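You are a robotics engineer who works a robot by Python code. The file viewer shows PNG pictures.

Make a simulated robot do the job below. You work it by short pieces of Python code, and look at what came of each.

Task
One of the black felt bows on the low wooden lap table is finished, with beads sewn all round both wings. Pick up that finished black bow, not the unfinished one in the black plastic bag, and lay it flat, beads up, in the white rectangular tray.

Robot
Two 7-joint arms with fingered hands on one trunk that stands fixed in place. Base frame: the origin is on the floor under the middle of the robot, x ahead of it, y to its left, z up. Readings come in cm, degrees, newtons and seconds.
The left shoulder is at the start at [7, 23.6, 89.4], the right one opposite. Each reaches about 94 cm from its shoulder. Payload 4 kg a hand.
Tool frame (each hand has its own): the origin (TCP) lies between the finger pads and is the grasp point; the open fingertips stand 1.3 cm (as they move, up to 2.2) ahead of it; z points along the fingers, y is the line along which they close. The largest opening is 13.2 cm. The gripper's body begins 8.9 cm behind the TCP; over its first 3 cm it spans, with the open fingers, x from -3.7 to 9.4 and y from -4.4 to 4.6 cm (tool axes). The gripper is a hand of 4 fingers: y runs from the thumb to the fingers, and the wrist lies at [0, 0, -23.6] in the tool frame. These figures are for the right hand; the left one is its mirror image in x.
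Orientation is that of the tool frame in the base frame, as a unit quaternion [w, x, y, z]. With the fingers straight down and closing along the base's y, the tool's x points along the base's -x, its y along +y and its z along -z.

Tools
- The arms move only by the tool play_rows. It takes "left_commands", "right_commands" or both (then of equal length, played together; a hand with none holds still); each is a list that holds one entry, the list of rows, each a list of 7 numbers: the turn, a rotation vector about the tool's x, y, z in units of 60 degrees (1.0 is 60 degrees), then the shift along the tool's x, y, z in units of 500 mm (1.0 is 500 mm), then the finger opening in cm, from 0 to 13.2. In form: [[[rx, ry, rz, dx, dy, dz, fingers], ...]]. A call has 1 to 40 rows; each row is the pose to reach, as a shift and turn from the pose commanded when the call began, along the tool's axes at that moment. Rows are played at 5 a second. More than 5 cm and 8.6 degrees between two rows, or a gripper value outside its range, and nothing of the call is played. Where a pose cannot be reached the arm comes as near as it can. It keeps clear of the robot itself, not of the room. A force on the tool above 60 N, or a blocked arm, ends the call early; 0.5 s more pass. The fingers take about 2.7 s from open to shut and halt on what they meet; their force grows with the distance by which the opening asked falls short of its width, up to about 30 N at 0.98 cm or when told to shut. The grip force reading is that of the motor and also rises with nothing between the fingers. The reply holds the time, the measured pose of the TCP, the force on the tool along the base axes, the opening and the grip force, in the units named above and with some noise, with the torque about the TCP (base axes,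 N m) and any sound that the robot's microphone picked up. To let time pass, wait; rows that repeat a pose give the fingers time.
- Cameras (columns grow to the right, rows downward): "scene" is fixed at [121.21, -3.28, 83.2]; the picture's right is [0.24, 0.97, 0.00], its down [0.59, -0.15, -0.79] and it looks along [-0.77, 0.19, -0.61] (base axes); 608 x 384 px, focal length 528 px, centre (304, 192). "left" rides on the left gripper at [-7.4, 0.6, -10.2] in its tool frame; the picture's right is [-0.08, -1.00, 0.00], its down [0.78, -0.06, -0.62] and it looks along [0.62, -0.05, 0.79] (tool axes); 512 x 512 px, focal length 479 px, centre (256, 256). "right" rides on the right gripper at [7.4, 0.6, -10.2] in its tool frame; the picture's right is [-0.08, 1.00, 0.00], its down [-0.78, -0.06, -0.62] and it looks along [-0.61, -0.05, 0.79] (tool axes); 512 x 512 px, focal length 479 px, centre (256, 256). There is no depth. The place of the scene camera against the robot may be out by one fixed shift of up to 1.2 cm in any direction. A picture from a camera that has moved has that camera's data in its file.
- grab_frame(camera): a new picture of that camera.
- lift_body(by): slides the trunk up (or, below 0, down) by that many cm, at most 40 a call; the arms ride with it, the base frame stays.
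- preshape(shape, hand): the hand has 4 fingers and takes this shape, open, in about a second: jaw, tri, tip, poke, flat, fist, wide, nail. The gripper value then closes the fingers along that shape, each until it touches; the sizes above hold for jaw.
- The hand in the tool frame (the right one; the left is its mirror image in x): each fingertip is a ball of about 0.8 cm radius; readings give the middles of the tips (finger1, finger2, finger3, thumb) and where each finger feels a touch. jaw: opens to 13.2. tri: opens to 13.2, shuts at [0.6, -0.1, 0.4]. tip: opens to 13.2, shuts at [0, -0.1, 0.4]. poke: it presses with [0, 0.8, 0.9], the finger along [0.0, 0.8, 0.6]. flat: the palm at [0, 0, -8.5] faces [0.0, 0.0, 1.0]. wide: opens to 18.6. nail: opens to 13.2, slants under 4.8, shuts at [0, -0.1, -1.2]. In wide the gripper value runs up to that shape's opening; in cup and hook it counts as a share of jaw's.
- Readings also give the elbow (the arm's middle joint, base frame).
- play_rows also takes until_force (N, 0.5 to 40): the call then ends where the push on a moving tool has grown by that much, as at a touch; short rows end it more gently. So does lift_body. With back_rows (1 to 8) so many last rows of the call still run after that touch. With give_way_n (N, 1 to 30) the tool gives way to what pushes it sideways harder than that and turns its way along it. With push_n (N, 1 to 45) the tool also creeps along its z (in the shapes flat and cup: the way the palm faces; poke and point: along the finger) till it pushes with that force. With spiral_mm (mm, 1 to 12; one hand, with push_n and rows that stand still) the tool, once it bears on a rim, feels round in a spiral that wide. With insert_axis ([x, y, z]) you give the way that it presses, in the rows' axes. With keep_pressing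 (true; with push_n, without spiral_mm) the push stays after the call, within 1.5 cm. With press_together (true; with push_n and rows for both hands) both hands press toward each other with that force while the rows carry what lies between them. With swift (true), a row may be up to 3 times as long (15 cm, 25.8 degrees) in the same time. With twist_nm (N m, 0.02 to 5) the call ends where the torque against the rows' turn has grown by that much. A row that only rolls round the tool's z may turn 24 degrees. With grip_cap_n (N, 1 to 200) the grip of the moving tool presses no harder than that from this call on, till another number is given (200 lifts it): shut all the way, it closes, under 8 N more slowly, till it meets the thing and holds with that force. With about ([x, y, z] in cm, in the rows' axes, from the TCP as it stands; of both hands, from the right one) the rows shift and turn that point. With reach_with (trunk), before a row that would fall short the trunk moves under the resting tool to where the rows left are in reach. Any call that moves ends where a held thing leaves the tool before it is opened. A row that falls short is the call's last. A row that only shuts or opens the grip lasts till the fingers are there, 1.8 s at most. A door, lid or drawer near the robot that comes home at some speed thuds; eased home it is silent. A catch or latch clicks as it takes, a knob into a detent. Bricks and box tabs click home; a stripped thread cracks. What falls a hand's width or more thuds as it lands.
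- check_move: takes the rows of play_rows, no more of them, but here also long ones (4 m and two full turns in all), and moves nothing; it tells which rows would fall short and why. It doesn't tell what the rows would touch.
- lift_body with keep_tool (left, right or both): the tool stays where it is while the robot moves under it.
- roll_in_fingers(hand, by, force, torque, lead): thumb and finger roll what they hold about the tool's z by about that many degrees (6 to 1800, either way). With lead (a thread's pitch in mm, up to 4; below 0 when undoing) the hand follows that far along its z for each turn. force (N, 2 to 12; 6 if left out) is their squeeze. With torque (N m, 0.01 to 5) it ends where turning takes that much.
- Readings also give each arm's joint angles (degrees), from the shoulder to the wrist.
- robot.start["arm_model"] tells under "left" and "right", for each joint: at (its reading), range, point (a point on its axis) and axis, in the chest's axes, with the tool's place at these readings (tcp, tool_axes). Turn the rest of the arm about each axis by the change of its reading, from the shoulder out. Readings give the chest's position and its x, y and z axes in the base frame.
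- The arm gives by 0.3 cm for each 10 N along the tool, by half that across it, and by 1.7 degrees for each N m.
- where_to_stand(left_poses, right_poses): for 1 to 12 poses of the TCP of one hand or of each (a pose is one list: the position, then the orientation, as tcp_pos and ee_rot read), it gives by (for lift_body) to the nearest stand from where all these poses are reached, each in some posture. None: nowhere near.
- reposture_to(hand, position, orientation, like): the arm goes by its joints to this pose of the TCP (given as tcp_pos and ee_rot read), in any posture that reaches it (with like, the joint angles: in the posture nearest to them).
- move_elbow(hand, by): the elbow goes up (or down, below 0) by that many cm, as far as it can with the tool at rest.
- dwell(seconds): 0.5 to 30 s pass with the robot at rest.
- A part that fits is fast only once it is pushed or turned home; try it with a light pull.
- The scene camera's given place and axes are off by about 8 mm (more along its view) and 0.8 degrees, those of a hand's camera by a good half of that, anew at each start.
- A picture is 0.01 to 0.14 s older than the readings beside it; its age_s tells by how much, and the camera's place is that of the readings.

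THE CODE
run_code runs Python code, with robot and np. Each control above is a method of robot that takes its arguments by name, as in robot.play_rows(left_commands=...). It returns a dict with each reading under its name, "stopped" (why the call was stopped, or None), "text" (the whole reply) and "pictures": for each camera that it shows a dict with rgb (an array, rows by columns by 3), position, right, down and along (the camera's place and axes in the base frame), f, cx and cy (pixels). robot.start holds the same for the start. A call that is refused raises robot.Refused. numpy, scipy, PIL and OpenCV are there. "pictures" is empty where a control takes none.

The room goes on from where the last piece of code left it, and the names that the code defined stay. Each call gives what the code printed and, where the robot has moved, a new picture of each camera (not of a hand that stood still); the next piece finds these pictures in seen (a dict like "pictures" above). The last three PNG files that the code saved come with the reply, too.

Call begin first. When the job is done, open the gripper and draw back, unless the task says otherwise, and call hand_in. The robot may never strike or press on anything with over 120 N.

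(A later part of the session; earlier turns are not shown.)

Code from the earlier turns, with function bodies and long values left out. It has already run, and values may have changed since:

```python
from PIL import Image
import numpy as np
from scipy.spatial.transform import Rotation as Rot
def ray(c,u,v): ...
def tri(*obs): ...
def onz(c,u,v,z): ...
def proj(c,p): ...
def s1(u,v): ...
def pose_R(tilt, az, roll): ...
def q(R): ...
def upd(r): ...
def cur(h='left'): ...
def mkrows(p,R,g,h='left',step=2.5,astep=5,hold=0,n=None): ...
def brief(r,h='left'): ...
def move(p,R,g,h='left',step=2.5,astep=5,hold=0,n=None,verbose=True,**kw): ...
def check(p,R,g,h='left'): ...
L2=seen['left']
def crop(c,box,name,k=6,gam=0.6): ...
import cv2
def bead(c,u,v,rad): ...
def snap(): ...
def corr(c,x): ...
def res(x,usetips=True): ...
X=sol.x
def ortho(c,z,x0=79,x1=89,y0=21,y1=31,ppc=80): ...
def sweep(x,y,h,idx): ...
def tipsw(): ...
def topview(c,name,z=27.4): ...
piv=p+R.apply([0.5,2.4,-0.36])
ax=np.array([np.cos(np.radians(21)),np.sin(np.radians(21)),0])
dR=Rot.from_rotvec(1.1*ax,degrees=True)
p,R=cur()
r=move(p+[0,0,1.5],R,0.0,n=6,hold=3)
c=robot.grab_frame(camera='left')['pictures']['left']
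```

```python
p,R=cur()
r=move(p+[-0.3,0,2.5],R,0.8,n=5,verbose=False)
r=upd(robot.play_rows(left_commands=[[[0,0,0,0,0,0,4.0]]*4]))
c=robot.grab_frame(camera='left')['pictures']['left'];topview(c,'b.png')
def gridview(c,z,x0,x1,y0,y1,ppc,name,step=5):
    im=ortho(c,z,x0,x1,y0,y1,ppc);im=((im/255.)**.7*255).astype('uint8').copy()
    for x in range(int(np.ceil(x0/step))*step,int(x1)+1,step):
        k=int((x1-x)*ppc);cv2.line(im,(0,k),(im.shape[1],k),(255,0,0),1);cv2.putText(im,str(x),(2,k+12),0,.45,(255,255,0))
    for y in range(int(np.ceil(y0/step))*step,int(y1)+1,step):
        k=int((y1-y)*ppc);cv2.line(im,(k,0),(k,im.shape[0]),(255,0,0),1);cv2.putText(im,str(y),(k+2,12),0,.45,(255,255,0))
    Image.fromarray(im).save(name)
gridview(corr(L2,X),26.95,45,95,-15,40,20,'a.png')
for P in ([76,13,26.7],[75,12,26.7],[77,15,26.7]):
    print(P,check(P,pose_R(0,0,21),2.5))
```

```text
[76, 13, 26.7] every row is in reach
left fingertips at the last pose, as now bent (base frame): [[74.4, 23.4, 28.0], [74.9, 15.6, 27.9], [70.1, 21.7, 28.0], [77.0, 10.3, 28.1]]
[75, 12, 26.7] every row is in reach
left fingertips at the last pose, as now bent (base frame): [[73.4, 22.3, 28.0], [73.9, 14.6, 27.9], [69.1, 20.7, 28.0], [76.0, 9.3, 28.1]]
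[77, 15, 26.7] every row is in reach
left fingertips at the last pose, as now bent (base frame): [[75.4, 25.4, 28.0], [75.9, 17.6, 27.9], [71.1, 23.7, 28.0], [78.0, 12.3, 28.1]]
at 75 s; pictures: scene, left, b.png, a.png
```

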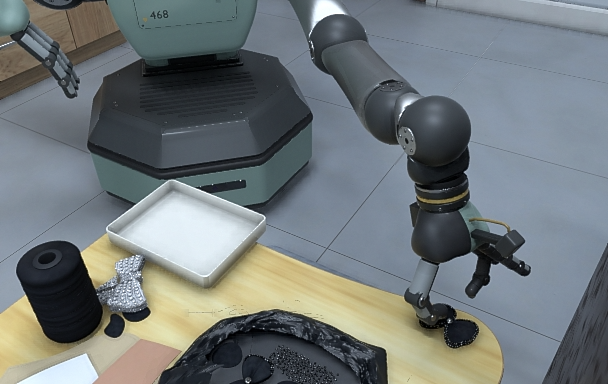

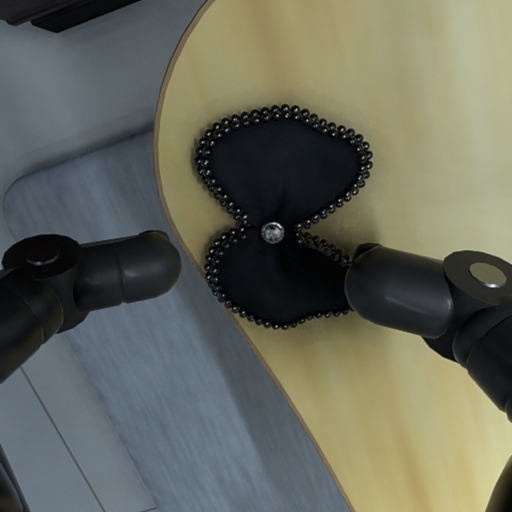

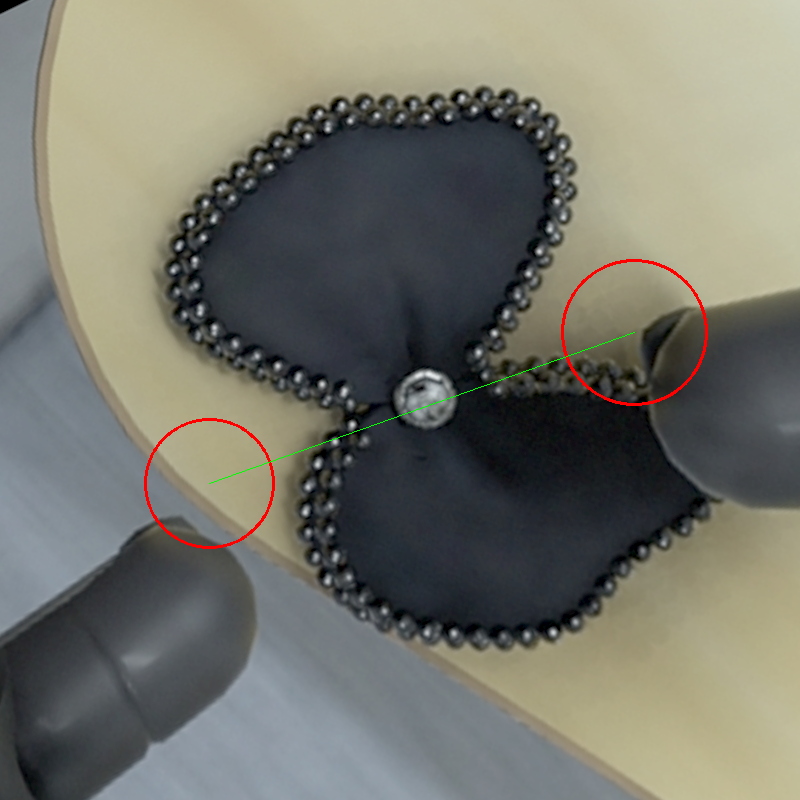

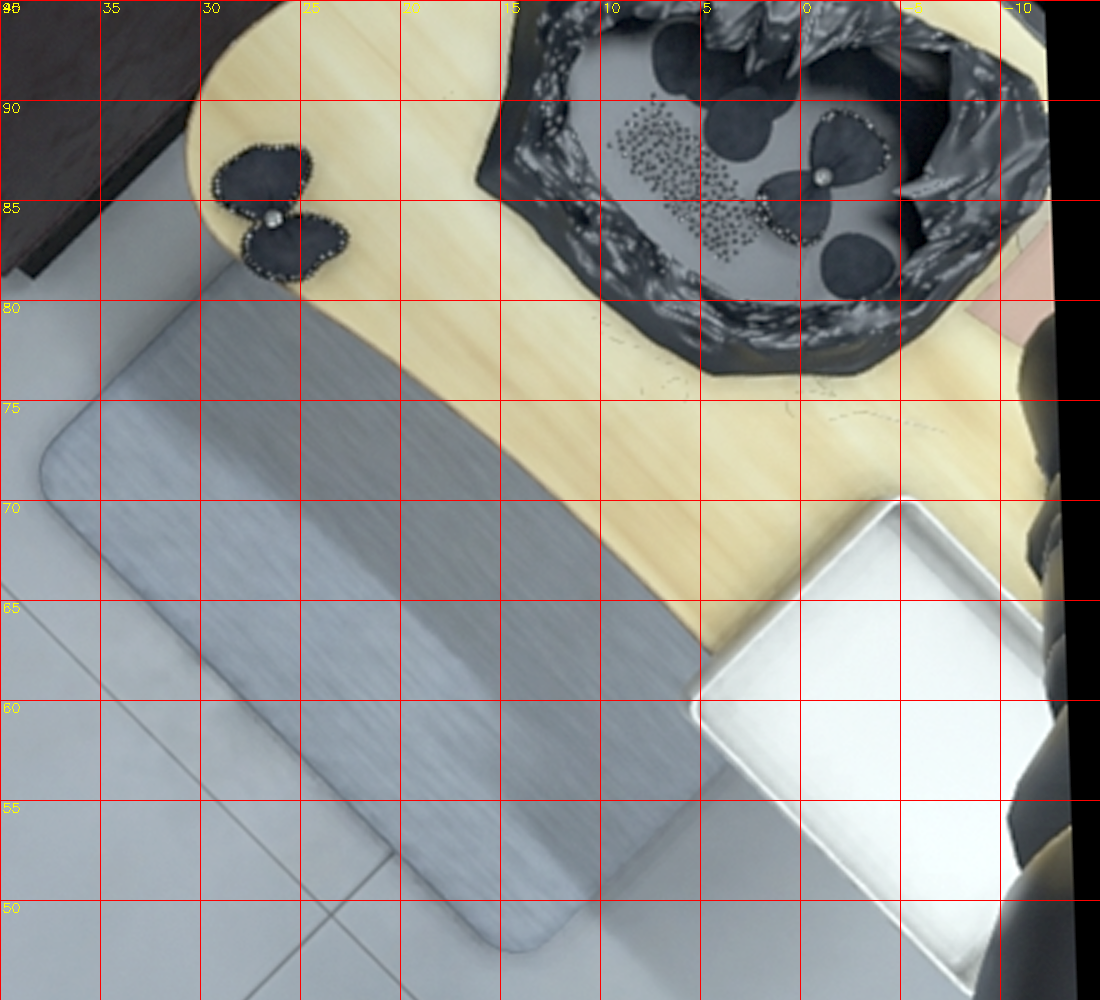

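```python
ax=lambda az: np.array([np.cos(np.radians(az)),np.sin(np.radians(az)),0])
def pose_T(tilt,roll,bank=0): return Rot.from_rotvec(bank*ax(roll),degrees=True)*pose_R(tilt,roll,roll)
Rg=pose_T(19.5,20,1.1)
r=move([84.5,25.75,28.3],Rg,4.0,step=0.5,hold=2,verbose=False)
r=move([84.5,25.75,26.6],Rg,4.0,step=0.12,until_force=2.5)
print(r.get('left_touch'))
p,R=cur()
r=move(p+[0,0,0.04],R,4.0,n=1,verbose=False)
r=upd(robot.play_rows(left_commands=[[[0,0,0,0,0,0,g] for g in (3.6,3.2,2.8,2.4,2.4,2.4)]],grip_cap_n=2))
brief(r);print(r['left_fingertips'],r.get('left_touch'),tipsw())
c=robot.grab_frame(camera='left')['pictures']['left'];topview(c,'a.png')
```

```text
stopped: stopped in row 15 (left hand): the force on the tool changed by as much as was asked; the commanded pose now lies on the row's line, as far along as the tool got
  tcp_pos [84.52, 25.65, 26.82]
  ee_rot [0.166, -0.167, 0.971, 0.041]
  ft_force [0.5, -0.3, 1.7]
  gripper_width 3.95
  grip_force 0.1
  joint angles [74.0, -0.9, -7.0, 23.4, 12.9, -79.1, 100.2]
  elbow [41.37, 22.71, 47.66]
  chest [0.18, 0.09, 54.41]
[None, None, None, [0.63, -2.3, -0.29]]
stopped: None
  tcp_pos [84.52, 25.63, 26.79]
  ee_rot [0.166, -0.167, 0.971, 0.041]
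  ft_force [-0.2, 0.1, 1.5]
  gripper_width 2.6
  grip_force 2.0
  joint angles [74.0, -0.9, -7.1, 23.3, 12.9, -79.1, 100.3]
  elbow [41.37, 22.71, 47.66]
  chest [0.19, 0.09, 54.41]
[[-2.23, 9.47, -0.55], [-0.07, 2.03, -1.17], [2.3, 9.38, -0.5], [-0.01, -2.32, -1.25]] [None, [-0.1, 1.48, -0.4], None, [0.04, -1.6, -0.37]] [array([83.13, 35.16, 28.29]), array([83.54, 27.4 , 27.96]), array([79.15, 33.67, 26.71]), array([84.93, 23.28, 27.91])]
at 85 s; pictures: scene, left, a.png
```

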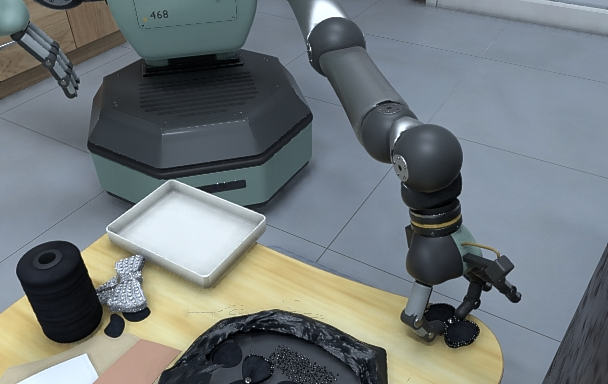

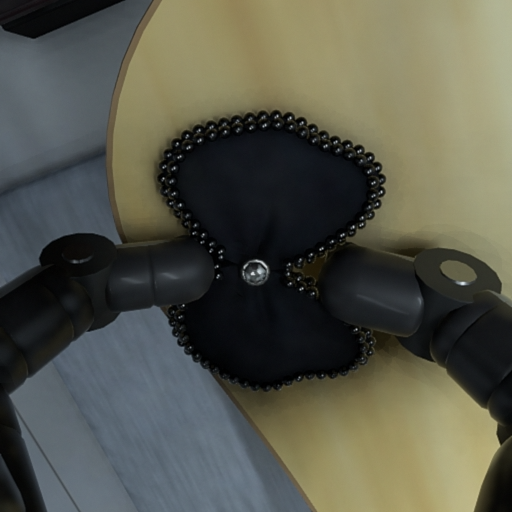

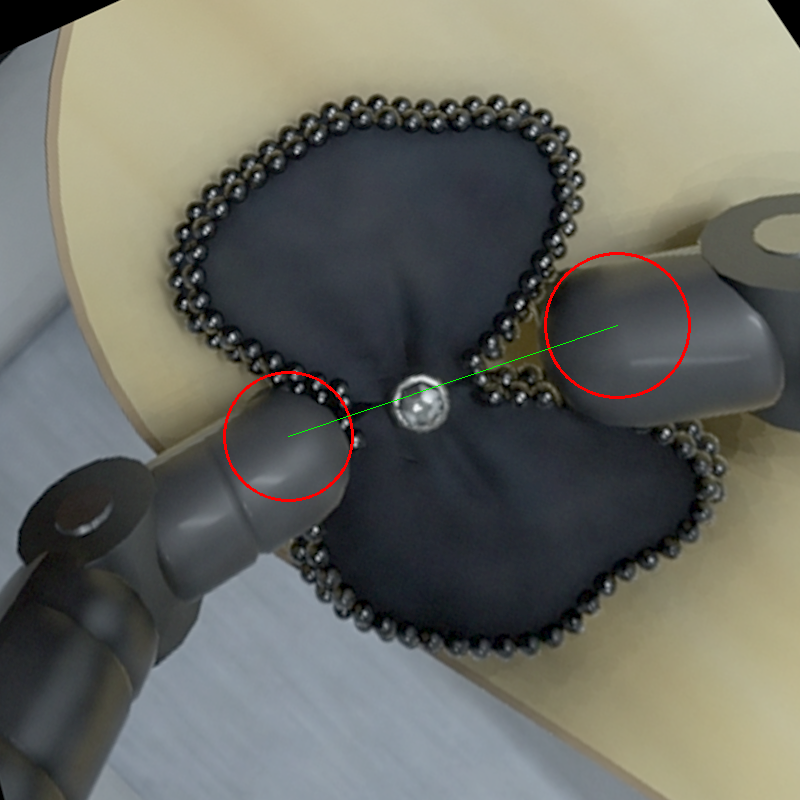

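```python
def stone(c,g=(256,272),rad=17):
    return np.round(bead(c,*g,rad),1)
print(stone(seen['left']))
for i in range(3):
    p,R=cur()
    r=move(p+[-0.05,-0.05,0.4],R,2.2,n=3,hold=2,verbose=False)
    c=robot.grab_frame(camera='left')['pictures']['left']
    print(r['stopped'],r['left_tcp_pos'],r['left_gripper_width'],r['left_grip_force'],r.get('left_touch'),stone(c))
    if r['stopped']: break
crop(c,(130,90,420,410),'a.png',3,0.5)
crop(robot.grab_frame(camera='scene')['pictures']['scene'],(395,265,515,365),'b.png',8,0.6)
```

```text
[256.4 272.7]
None [84.48, 25.57, 27.32] 2.31 1.9 [None, [0.06, 1.41, -0.47], None, [-0.2, -1.53, -0.57]] [259.7 270.4]
stopped in row 4 (left hand): the held thing left the tool; the commanded pose is now the measured one [84.41, 25.52, 27.61] 2.09 0.0 None [260.7 268.7]
at 88 s; pictures: scene, left, a.png, b.png
```

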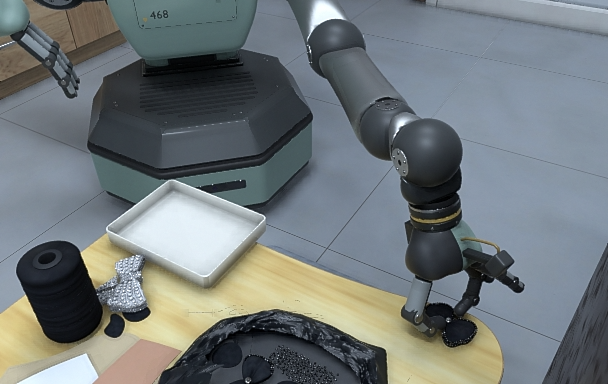

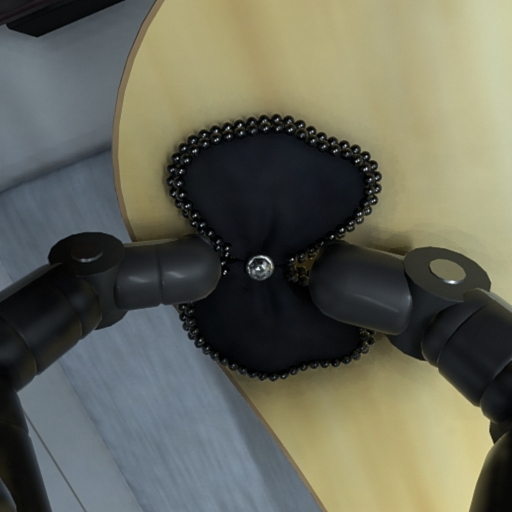

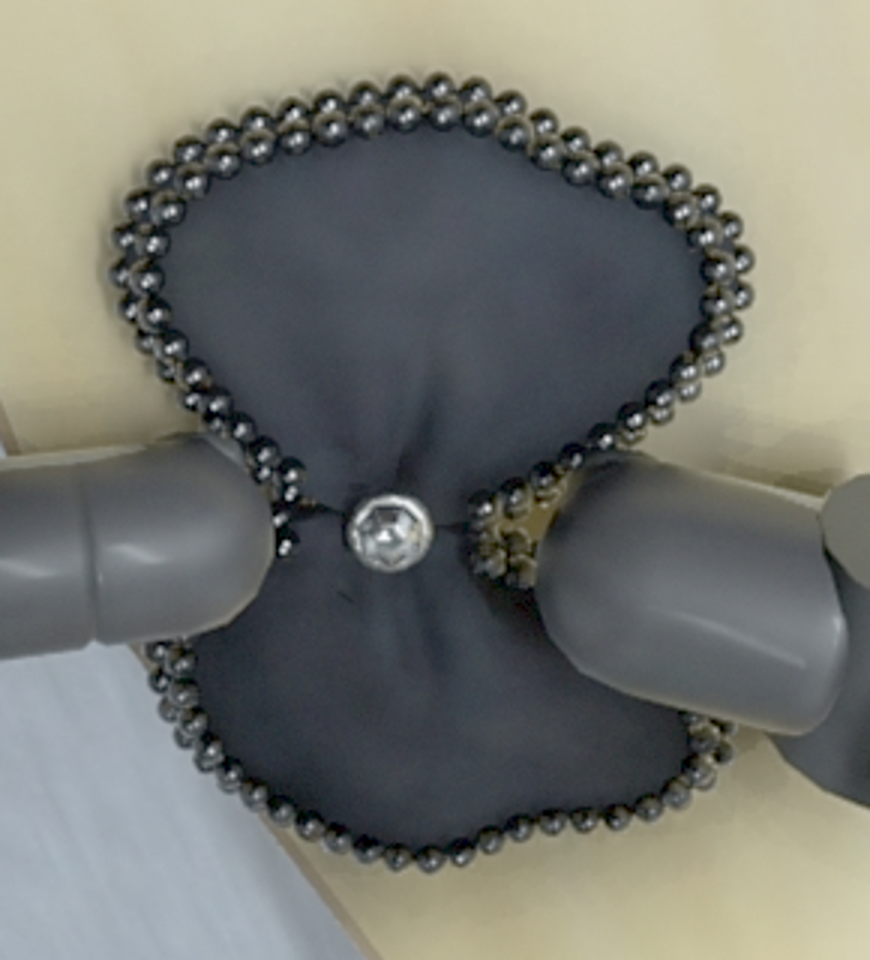

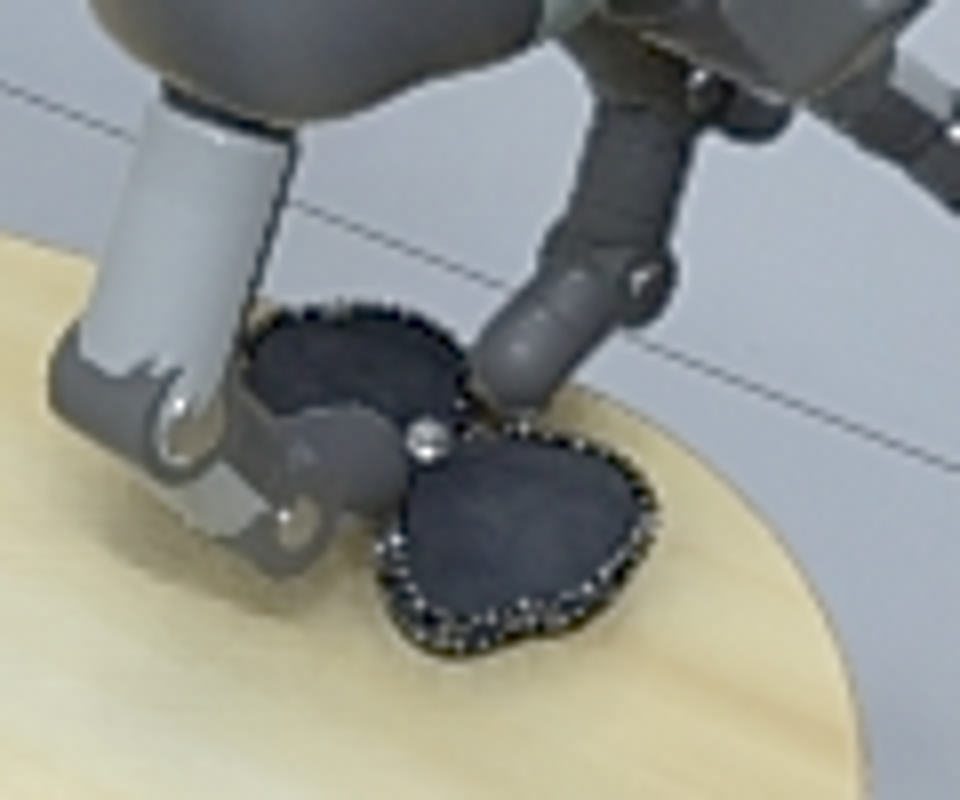

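```python
r=upd(robot.play_rows(left_commands=[[[0,0,0,0,0,0,3.9]]*4]))
c=robot.grab_frame(camera='left')['pictures']['left'];cc=corr(c,X);st=onz(cc,*bead(cc,260,268,17),27.6);print(st)
r=move([st[0]+0.48,st[1]+0.05,26.6],Rg,3.9,step=0.12,until_force=2.5)
p,R=cur();z0=p[2]+0.05
r=move([p[0],p[1],z0],R,3.9,n=1,verbose=False)
r=upd(robot.play_rows(left_commands=[[[0,0,0,0,0,0,g] for g in (3.5,3.1,2.65,2.65,2.65)]],grip_cap_n=2))
print(r['left_gripper_width'],r['left_grip_force'],r.get('left_touch'),r['left_ft_force'])
r=move([82.6,22.3,z0],pose_T(19.5,14,1.1),2.65,step=0.3,hold=1)
print(r.get('left_touch'),tipsw())
```

```text
[83.73 25.46 27.6 ]
stopped: stopped in row 8 (left hand): the force on the tool changed by as much as was asked; the commanded pose now lies on the row's line, as far along as the tool got
  tcp_pos [84.3, 25.58, 26.91]
  ee_rot [0.165, -0.167, 0.971, 0.041]
  ft_force [0.1, 0.0, 0.2]
  gripper_width 3.84
  grip_force 0.1
  joint angles [72.6, -0.9, -7.3, 26.0, 14.1, -80.5, 99.3]
  elbow [41.23, 22.61, 47.31]
  chest [0.19, 0.09, 54.41]
2.68 0.1 None [-0.9, 0.5, -0.3]
stopped: None
  tcp_pos [82.42, 22.15, 26.92]
  ee_rot [0.165, -0.122, 0.978, 0.031]
  ft_force [-0.1, 0.6, 0.6]
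  gripper_width 2.74
  grip_force 0.1
  joint angles [65.2, -1.9, -8.7, 40.6, 16.2, -87.6, 94.5]
  elbow [39.71, 21.94, 42.87]
  chest [0.19, 0.09, 54.41]
None [array([81.64, 32.44, 29.03]), array([81.57, 24.05, 28.  ]), array([77.37, 31.52, 27.58]), array([82.62, 19.76, 27.97])]
at 98 s; pictures: scene, left
```

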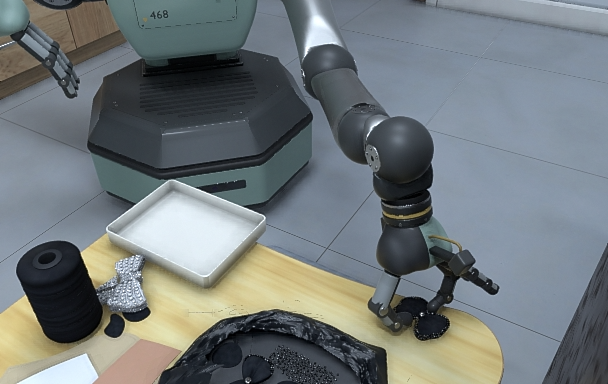

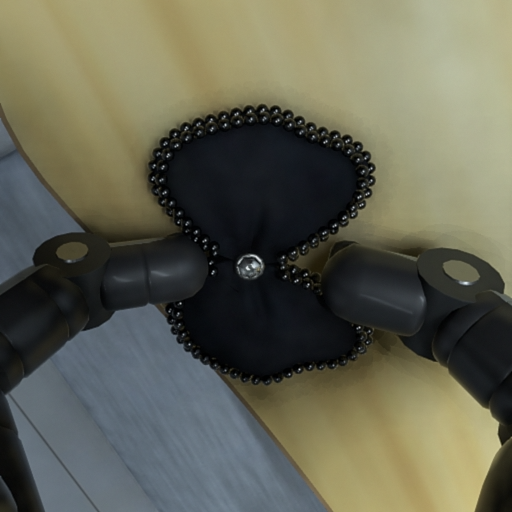

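```python
r=move([79.5,18.2,z0],pose_T(19.5,3,1.1),2.65,step=0.35,hold=1,until_force=5)
print(r.get('left_touch'),tipsw())
crop(robot.grab_frame(camera='scene')['pictures']['scene'],(290,250,470,384),'b.png',6,0.6)
```

```text
stopped: None
  tcp_pos [79.52, 18.25, 27.14]
  ee_rot [0.172, -0.021, 0.985, 0.011]
  ft_force [0.4, -0.2, 0.5]
  gripper_width 2.74
  grip_force 0.0
  joint angles [56.6, -3.1, -8.7, 57.3, 14.0, -94.4, 87.1]
  elbow [37.45, 21.37, 38.38]
  chest [0.18, 0.09, 54.41]
None [array([80.84, 28.49, 29.21]), array([79.06, 20.29, 28.21]), array([76.49, 28.46, 27.71]), array([79.21, 15.88, 28.2 ])]
at 101 s; pictures: scene, left, b.png
```

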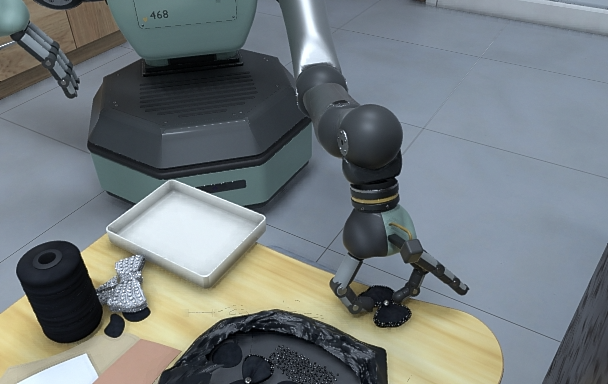

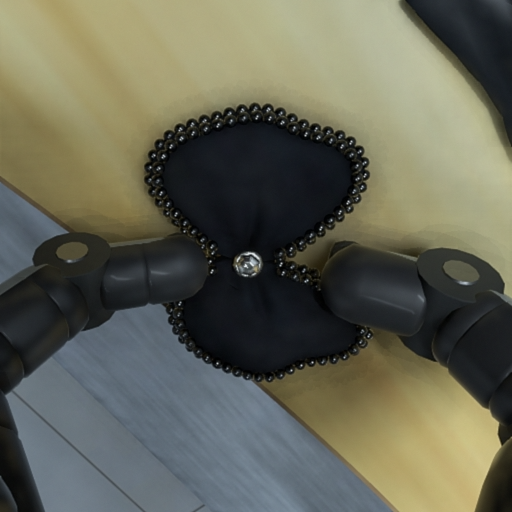

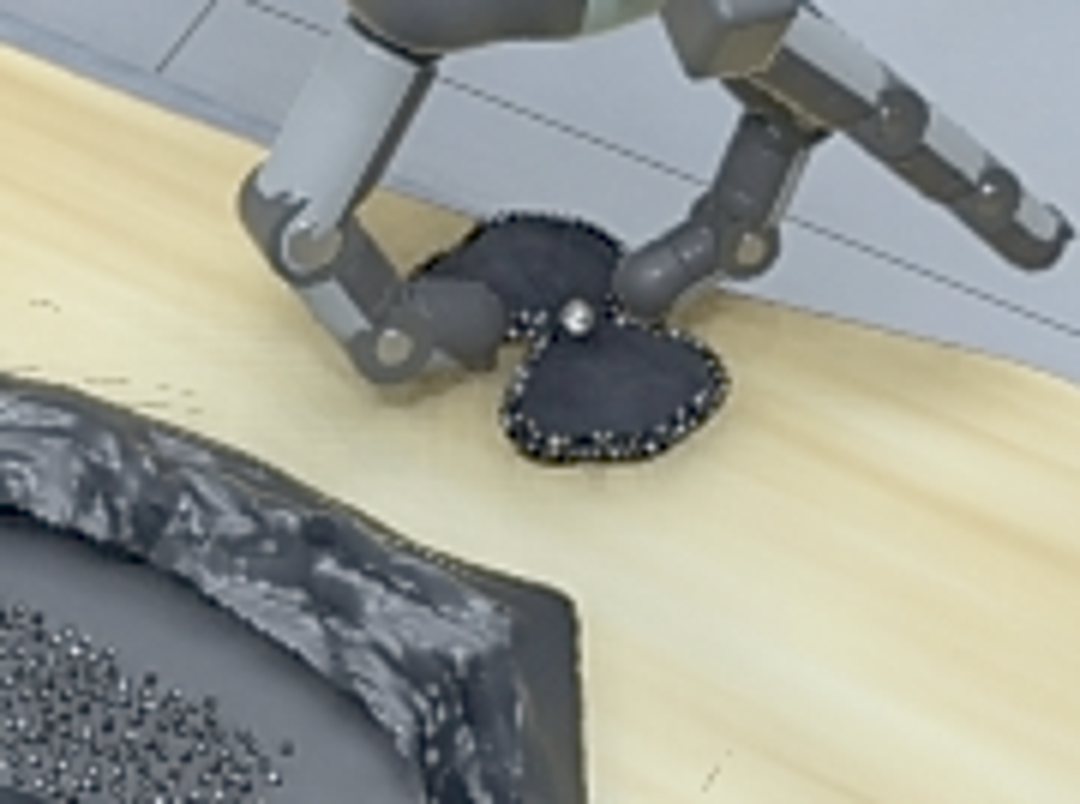

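```python
r=move([76.2,13.8,26.95],pose_T(19.5,0,1.1),2.65,step=0.35,hold=1,until_force=5)
c=robot.grab_frame(camera='left')['pictures']['left'];print(stone(c,(250,266),22))
if not r['stopped']:
    r=move([72.3,8.2,26.95],pose_T(19.5,3,1.1),2.65,step=0.35,hold=1,until_force=5)
print(r.get('left_touch'),tipsw())
```

```text
stopped: None
  tcp_pos [76.11, 13.8, 26.99]
  ee_rot [0.168, -0.001, 0.986, 0.012]
  ft_force [0.0, 0.7, 2.9]
  gripper_width 2.65
  grip_force 0.1
  joint angles [51.6, -4.4, -14.1, 66.6, 15.9, -99.5, 88.3]
  elbow [36.16, 20.11, 35.57]
  chest [0.16, 0.08, 54.41]
[250.7 266.2]
stopped: None
  tcp_pos [72.32, 8.29, 26.96]
  ee_rot [0.168, -0.025, 0.985, 0.012]
  ft_force [-0.2, 1.5, 3.4]
  gripper_width 2.75
  grip_force 0.0
  joint angles [48.1, -5.2, -23.1, 74.2, 20.5, -104.1, 95.3]
  elbow [34.62, 19.15, 33.86]
  chest [0.15, 0.07, 54.41]
[None, None, None, [0.61, -1.62, -0.31]] [array([73.57, 18.54, 29.02]), array([71.86, 10.32, 28.03]), array([69.21, 18.47, 27.56]), array([72.09,  6.05, 28.05])]
at 109 s; pictures: scene, left
```

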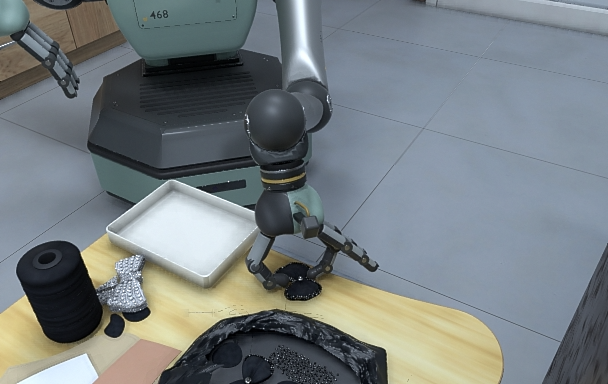

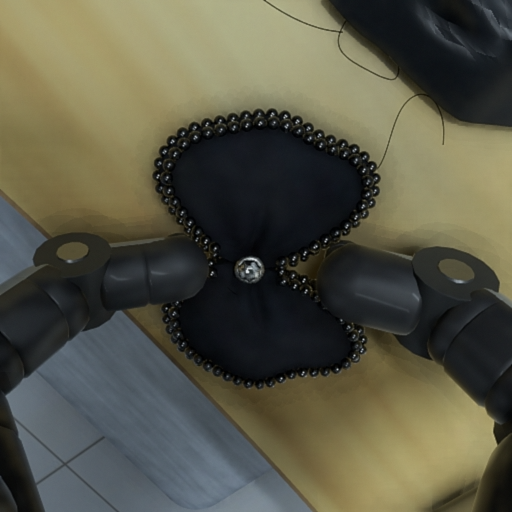

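```python
p,R=cur()
r=move(p+[0,0,0.15],R,2.65,n=1,verbose=False)
r=upd(robot.play_rows(left_commands=[[[0,0,0,0,0,0,g] for g in (3.2,3.6,4.0,4.0)]]))
p,R=cur()
r=move(p+[0,0,4],R,4.0,step=0.8,verbose=False)
r=upd(robot.lift_body(by=10,keep_tool='left'));brief(r)
Rv=pose_T(0,3,0.8)
print(check([72,8.3,29.5],Rv,4.0))
r=move([72,8.3,29.5],Rv,4.0,step=0.7,astep=2.5,hold=3)
def topview(c,name,z=27.5,cx=None,cy=None):
    p,_=cur()
    if cx is None: cx,cy=round(p[0]),round(p[1])
    cc=corr(c,X);im=ortho(cc,z,cx-5,cx+5,cy-5,cy+5);im=((im/255.)**.6*255).astype('uint8').copy()
    T=tipsw();f=lambda t:(int((cy+5-t[1])*80),int((cx+5-t[0])*80))
    for t,rad in ((T[1],.8),(T[3],.9)): cv2.circle(im,f(t),int(rad*80),(255,0,0),2)
    cv2.line(im,f(T[1]),f(T[3]),(0,255,0),1)
    for i in range(11):
        cv2.putText(im,'|'+str(cy+5-i),(i*80-2,12),0,.45,(0,0,255));cv2.putText(im,'-'+str(cx+5-i),(0,i*80+4),0,.45,(0,0,255))
    Image.fromarray(im).save(name)
c=robot.grab_frame(camera='left')['pictures']['left'];topview(c,'a.png');print(tipsw())
```

```text
stopped: None
  tcp_pos [72.45, 8.12, 30.89]
  ee_rot [0.169, -0.024, 0.985, 0.012]
  ft_force [0.1, 0.4, -0.1]
  gripper_width 3.79
  grip_force 0.1
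  joint angles [43.5, -5.8, -22.5, 71.6, 19.9, -97.0, 95.6]
  elbow [32.7, 18.84, 41.41]
  chest [0.23, -0.08, 64.61]
every row is in reach
left fingertips at the last pose, as now bent (base frame): [[73.8, 18.8, 30.9], [71.8, 11.2, 30.7], [69.2, 18.5, 31.0], [72.1, 5.5, 30.8]]
stopped: None
  tcp_pos [72.12, 8.38, 29.63]
  ee_rot [0.001, -0.024, 1.0, 0.006]
  ft_force [0.0, -0.3, -0.8]
  gripper_width 3.79
  grip_force 0.0
  joint angles [57.4, -11.3, -12.2, 44.4, 16.3, -102.8, 92.8]
  elbow [37.08, 16.14, 48.53]
  chest [0.24, -0.08, 64.61]
[array([73.96, 18.66, 30.96]), array([71.98, 11.14, 30.86]), array([69.35, 18.58, 31.02]), array([72.25,  5.47, 30.77])]
at 118 s; pictures: scene, right, left, a.png
```

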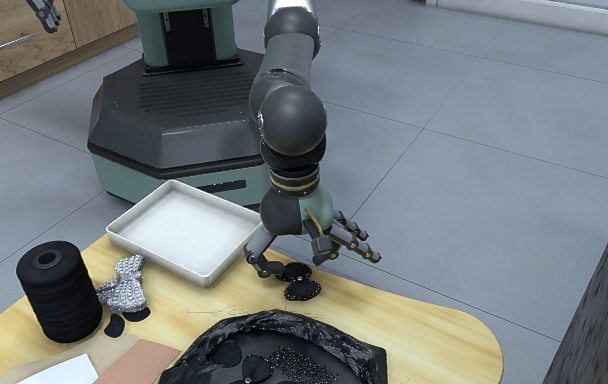

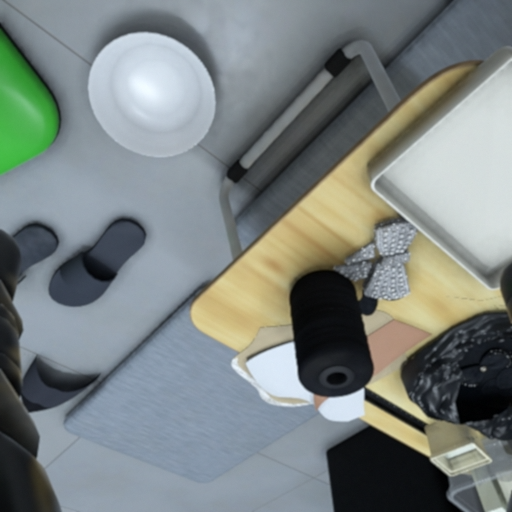

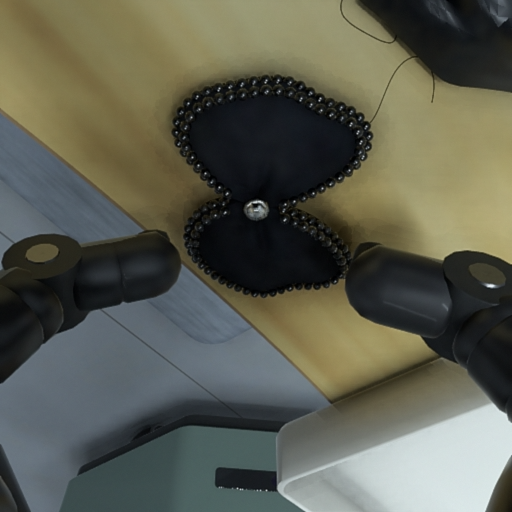

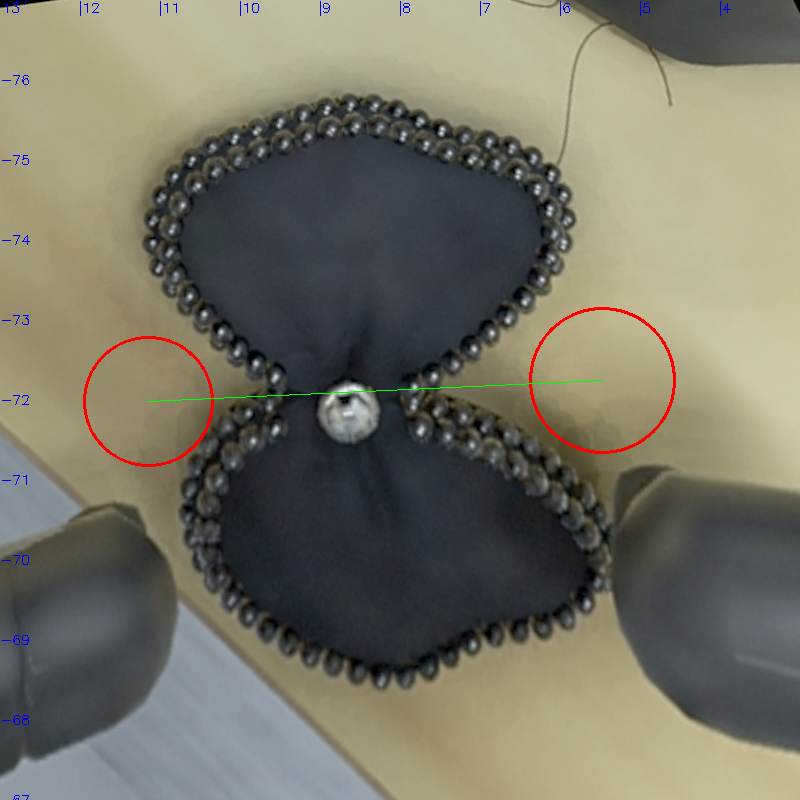

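```python
r=move([72.05,8.4,27.6],Rv,4.0,step=0.4,hold=1,until_force=3,verbose=False)
r=move([72.05,8.4,26.4],Rv,4.0,step=0.12,until_force=2.5)
print(r.get('left_touch'))
r=upd(robot.play_rows(left_commands=[[[0,0,0,0,0,0,4.0]]*6],push_n=3))
brief(r);print(r['left_fingertips'],r.get('left_touch'),r.get('left_mean force'),r['left_wrist_torque'],tipsw())
c=robot.grab_frame(camera='left')['pictures']['left'];topview(c,'a.png')
```

```text
stopped: stopped in row 10 (left hand): the force on the tool changed by as much as was asked; the commanded pose now lies on the row's line, as far along as the tool got
  tcp_pos [72.06, 8.3, 26.79]
  ee_rot [-0.002, -0.026, 1.0, 0.008]
  ft_force [0.4, -0.1, 1.4]
  gripper_width 3.83
  grip_force 0.1
  joint angles [57.0, -11.7, -11.2, 40.3, 16.2, -98.7, 92.9]
  elbow [37.12, 15.94, 48.77]
  chest [0.24, -0.08, 64.61]
[None, None, None, [0.04, -2.96, -0.35]]
stopped: None
  tcp_pos [72.06, 8.32, 26.77]
  ee_rot [-0.001, -0.026, 1.0, 0.007]
  ft_force [-0.4, -0.1, 4.0]
  gripper_width 3.92
  grip_force 0.1
  joint angles [57.0, -11.7, -11.1, 40.4, 16.2, -98.6, 92.8]
  elbow [37.12, 15.94, 48.77]
  chest [0.22, -0.08, 64.62]
[[-2.33, 10.2, -1.2], [0.0, 2.78, -1.2], [2.27, 10.34, -1.27], [-0.01, -3.01, -1.29]] [None, [-0.09, 2.32, -0.19], None, [0.0, -3.02, -0.25]] [-0.34, -0.2, 2.8] [-0.09, 0.0, -0.04] [array([73.86, 18.61, 28.11]), array([71.92, 11.08, 28.01]), array([69.26, 18.51, 28.19]), array([72.23,  5.3 , 28.02])]
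at 124 s; pictures: scene, left, a.png
```

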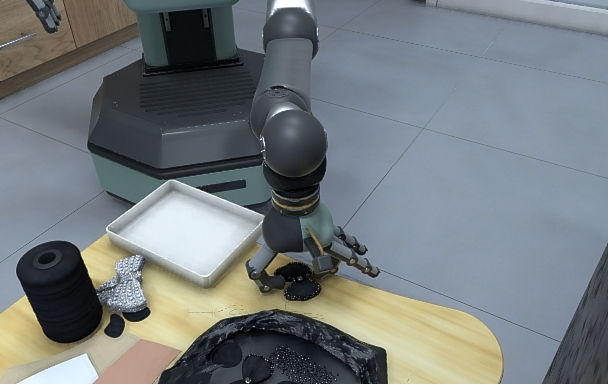

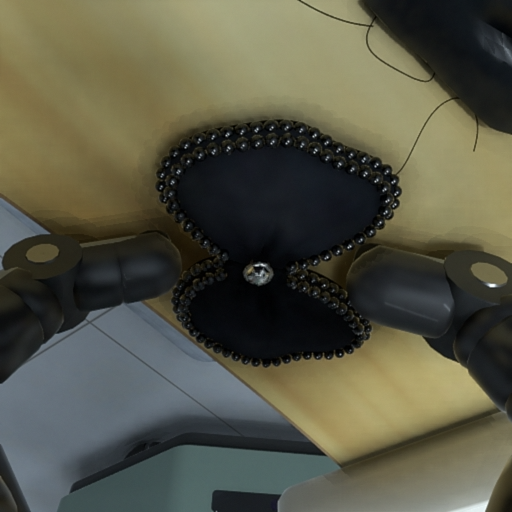

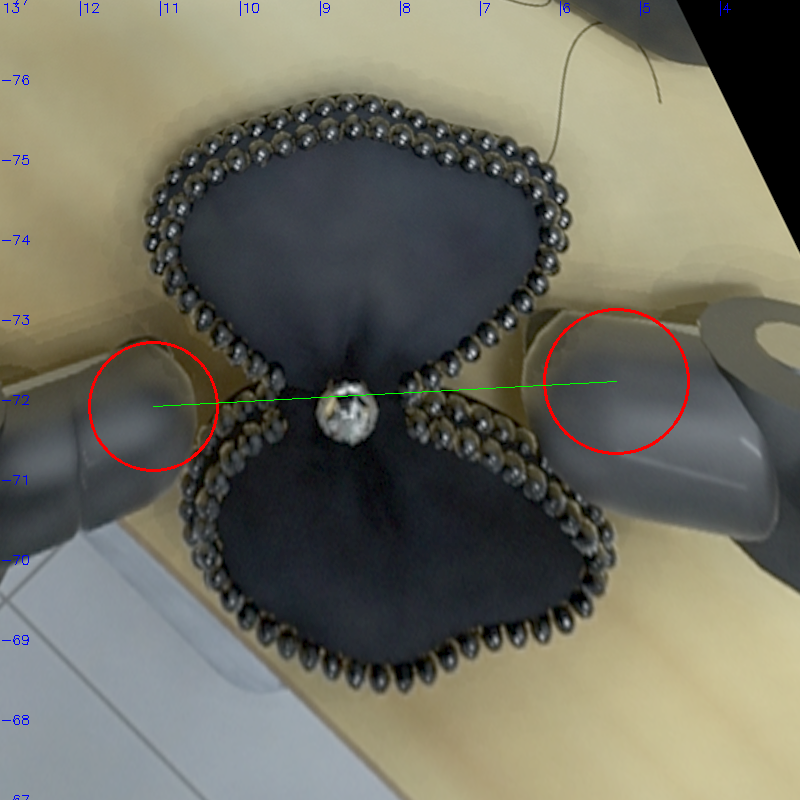

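```python
r=upd(robot.play_rows(left_commands=[[[0,0,0,0,0,0,0.0]]*10],push_n=3,grip_cap_n=5))
brief(r);print(r['left_fingertips'],r.get('left_touch'),r.get('left_mean force'),r['left_wrist_torque'],tipsw())
c0=robot.grab_frame(camera='left')['pictures']['left'];crop(c0,(130,90,420,410),'a.png',3,0.5)
p,R=cur()
r=move(p+[0,0,1.6],R,0.0,n=2,hold=4)
print(r['left_fingertips'],r.get('left_touch'))
c=robot.grab_frame(camera='left')['pictures']['left'];crop(c,(130,90,420,410),'b.png',3,0.5)
crop(robot.grab_frame(camera='scene')['pictures']['scene'],(235,220,365,320),'c.png',8,0.6)
```

```text
stopped: None
  tcp_pos [72.01, 8.35, 26.77]
  ee_rot [-0.002, -0.028, 1.0, 0.008]
  ft_force [-0.8, 1.4, 2.6]
  gripper_width 1.9
  grip_force 4.6
  joint angles [57.0, -11.7, -11.3, 40.4, 16.4, -98.7, 92.9]
  elbow [37.12, 15.94, 48.77]
  chest [0.22, -0.08, 64.61]
[[-2.33, 8.74, -0.06], [0.06, 1.51, -1.1], [2.32, 8.43, 0.11], [0.05, -2.16, -1.16]] [[-2.87, 8.26, -0.25], [-0.11, 1.17, -0.49], None, [-0.13, -1.92, -0.6]] [-0.05, -0.25, 2.84] [0.01, -0.06, 0.16] [array([73.85, 17.2 , 26.96]), array([71.87,  9.84, 27.89]), array([69.22, 16.64, 26.8 ]), array([72.09,  6.17, 27.9 ])]
stopped: None
  tcp_pos [72.0, 8.41, 28.17]
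  ee_rot [0.002, -0.028, 1.0, 0.008]
  ft_force [-0.5, 0.2, -0.7]
  gripper_width 1.72
  grip_force 4.5
  joint angles [57.1, -11.5, -12.0, 42.6, 16.9, -100.8, 92.8]
  elbow [37.14, 15.78, 48.97]
  chest [0.25, -0.08, 64.61]
[[-2.37, 8.45, 0.11], [-0.03, 1.47, -0.95], [2.32, 8.43, 0.11], [-0.01, -2.31, -1.23]] [None, [-0.02, 1.12, -0.51], None, [-0.2, -1.75, -0.65]]
at 128 s; pictures: scene, left, a.png, b.png, c.png
```

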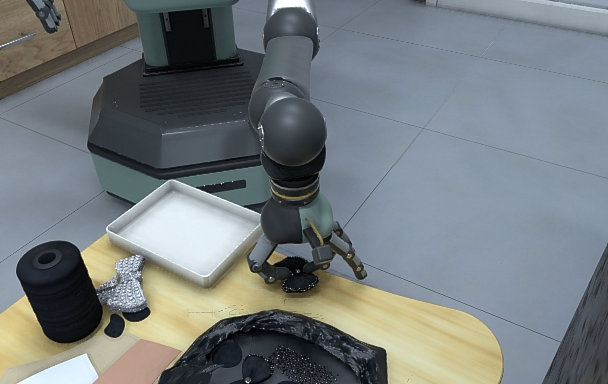

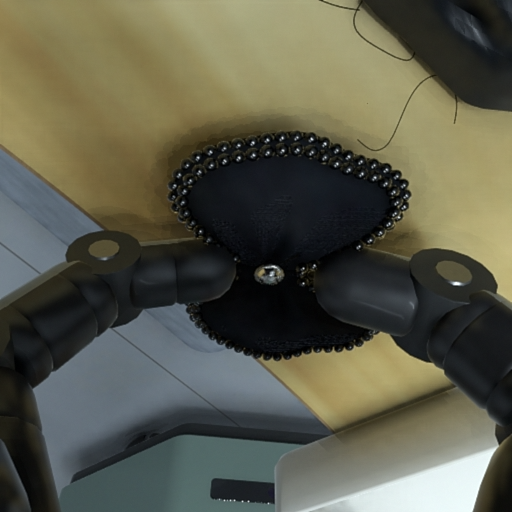

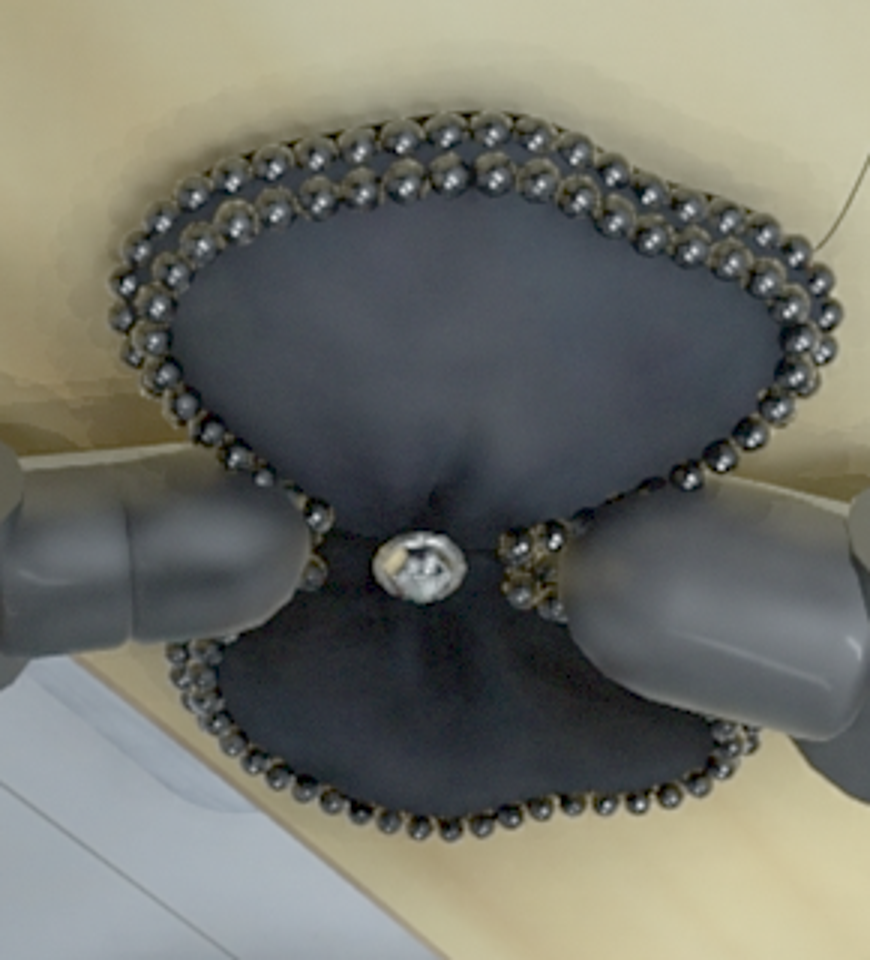

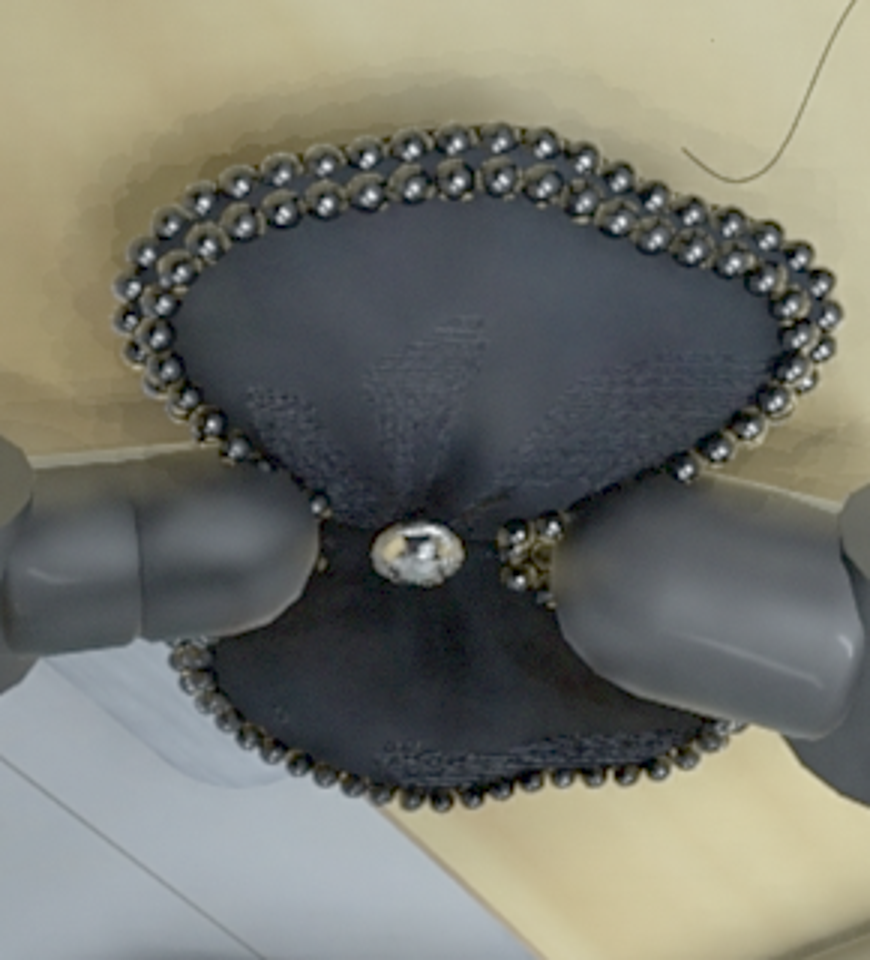

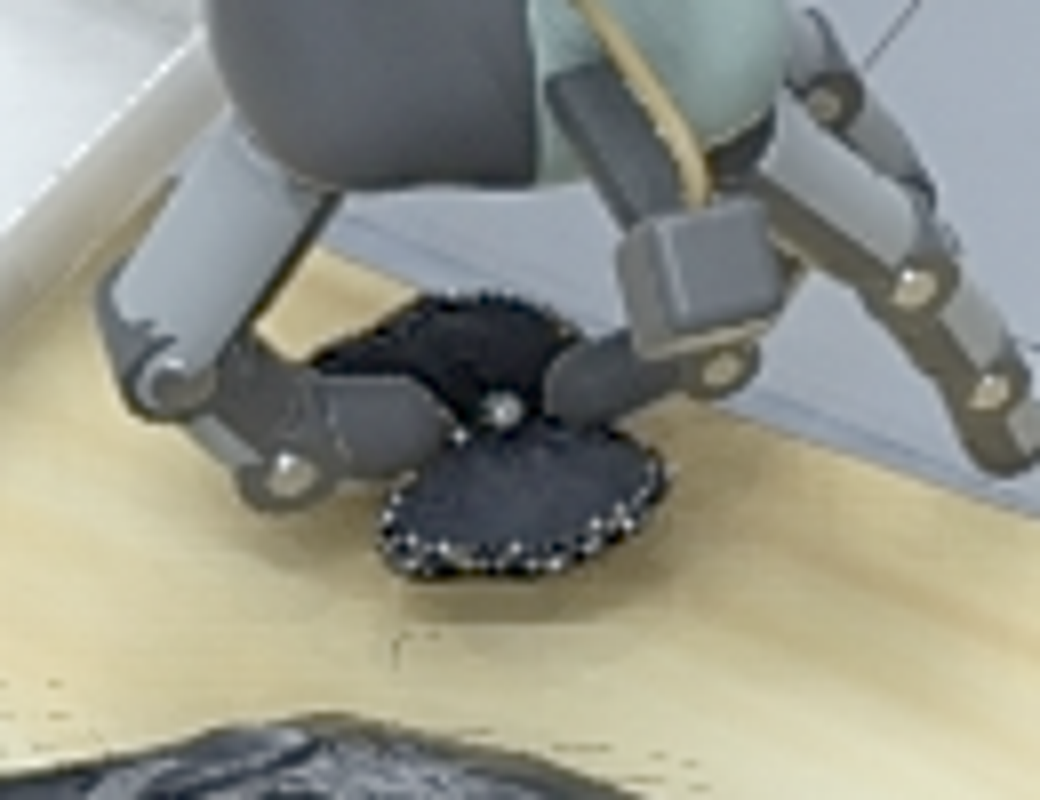

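```python
p,R=cur()
r=move([71.6,8.0,32.3],R,0.0,step=0.7)
print(r.get('left_touch'))
Rp=pose_T(0,-15,2.0)
t=check([58.1,-8.6,32.3],Rp,0.0);print(t)
if not r['stopped'] and t.startswith('every'):
    r=move([58.1,-8.6,32.3],Rp,0.0,step=1.2,hold=1)
    print(r.get('left_touch'),tipsw())
```

```text
stopped: None
  tcp_pos [71.56, 7.93, 32.25]
  ee_rot [0.002, -0.028, 1.0, 0.008]
  ft_force [-0.3, -0.3, 0.4]
  gripper_width 1.7
  grip_force 5.1
  joint angles [58.1, -11.1, -13.9, 47.6, 18.1, -107.0, 92.6]
  elbow [37.37, 16.21, 49.33]
  chest [0.25, -0.08, 64.61]
[None, [-0.01, 1.14, -0.33], None, [0.01, -1.75, -0.61]]
left hand would fall short: row 7, 8, 9 (row 7: joint 6 at its end (1 is at the shoulder); short by 2.4 cm and 2.0 degrees; another posture of the arm reaches the last pose; with reach_with the robot looks for a place from which the rows are in reach)
left fingertips at the last pose, as now bent (base frame): [[62.5, -1.2, 32.5], [58.5, -7.1, 33.5], [58.0, 0.0, 32.5], [57.5, -10.7, 33.6]]
at 130 s; pictures: scene, left
```

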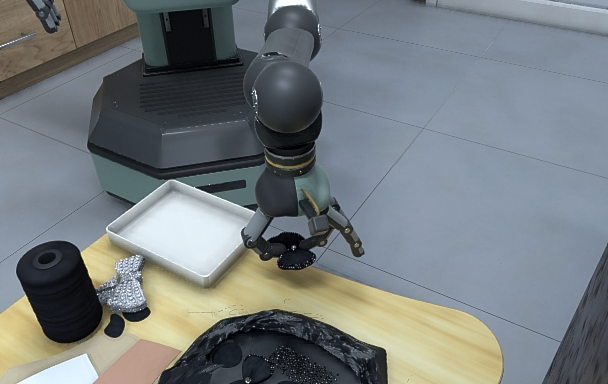

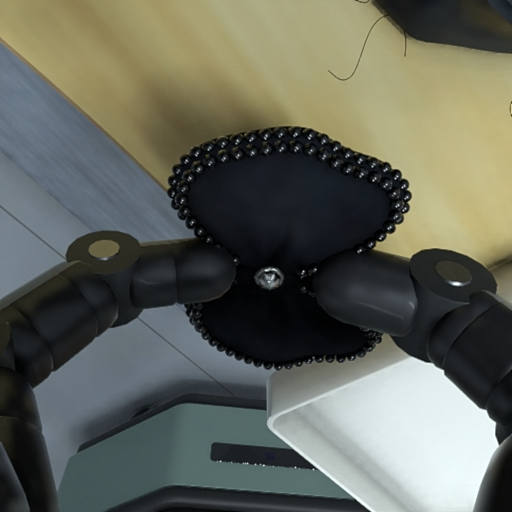

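```python
r=move([68.5,3.5,32.3],pose_T(0,-2,1.0),0.0,step=1.0,verbose=False);print(r['stopped'],r['left_gripper_width'])
if not r['stopped']:
    r=upd(robot.lift_body(by=12,keep_tool='left'));brief(r)
    t=check([58.1,-8.6,32.3],Rp,0.0);print(t)
    if not r['stopped'] and t.startswith('every'):
        r=move([58.1,-8.6,32.3],Rp,0.0,step=1.2,hold=1)
        print(r.get('left_touch'),tipsw())
```

```text
None 1.7
stopped: None
  tcp_pos [68.6, 3.55, 32.5]
  ee_rot [-0.001, 0.018, 1.0, 0.008]
  ft_force [0.6, 0.4, 0.8]
  gripper_width 1.7
  grip_force 5.0
  joint angles [49.6, -15.0, -14.9, 42.1, 17.1, -93.8, 91.8]
  elbow [34.1, 13.79, 57.2]
  chest [0.36, -0.16, 76.42]
left hand would fall short: row 6, 7 (row 6: the arm would meet the robot's body; short by 1.0 cm and 1.0 degrees; the last pose is in reach with the trunk moved by 5.0 cm; with reach_with the robot looks for a place from which the rows are in reach)
left fingertips at the last pose, as now bent (base frame): [[62.4, -1.2, 32.4], [58.5, -7.2, 33.3], [58.0, -0.1, 32.3], [57.5, -10.7, 33.4]]
at 134 s; pictures: scene, right, left
```

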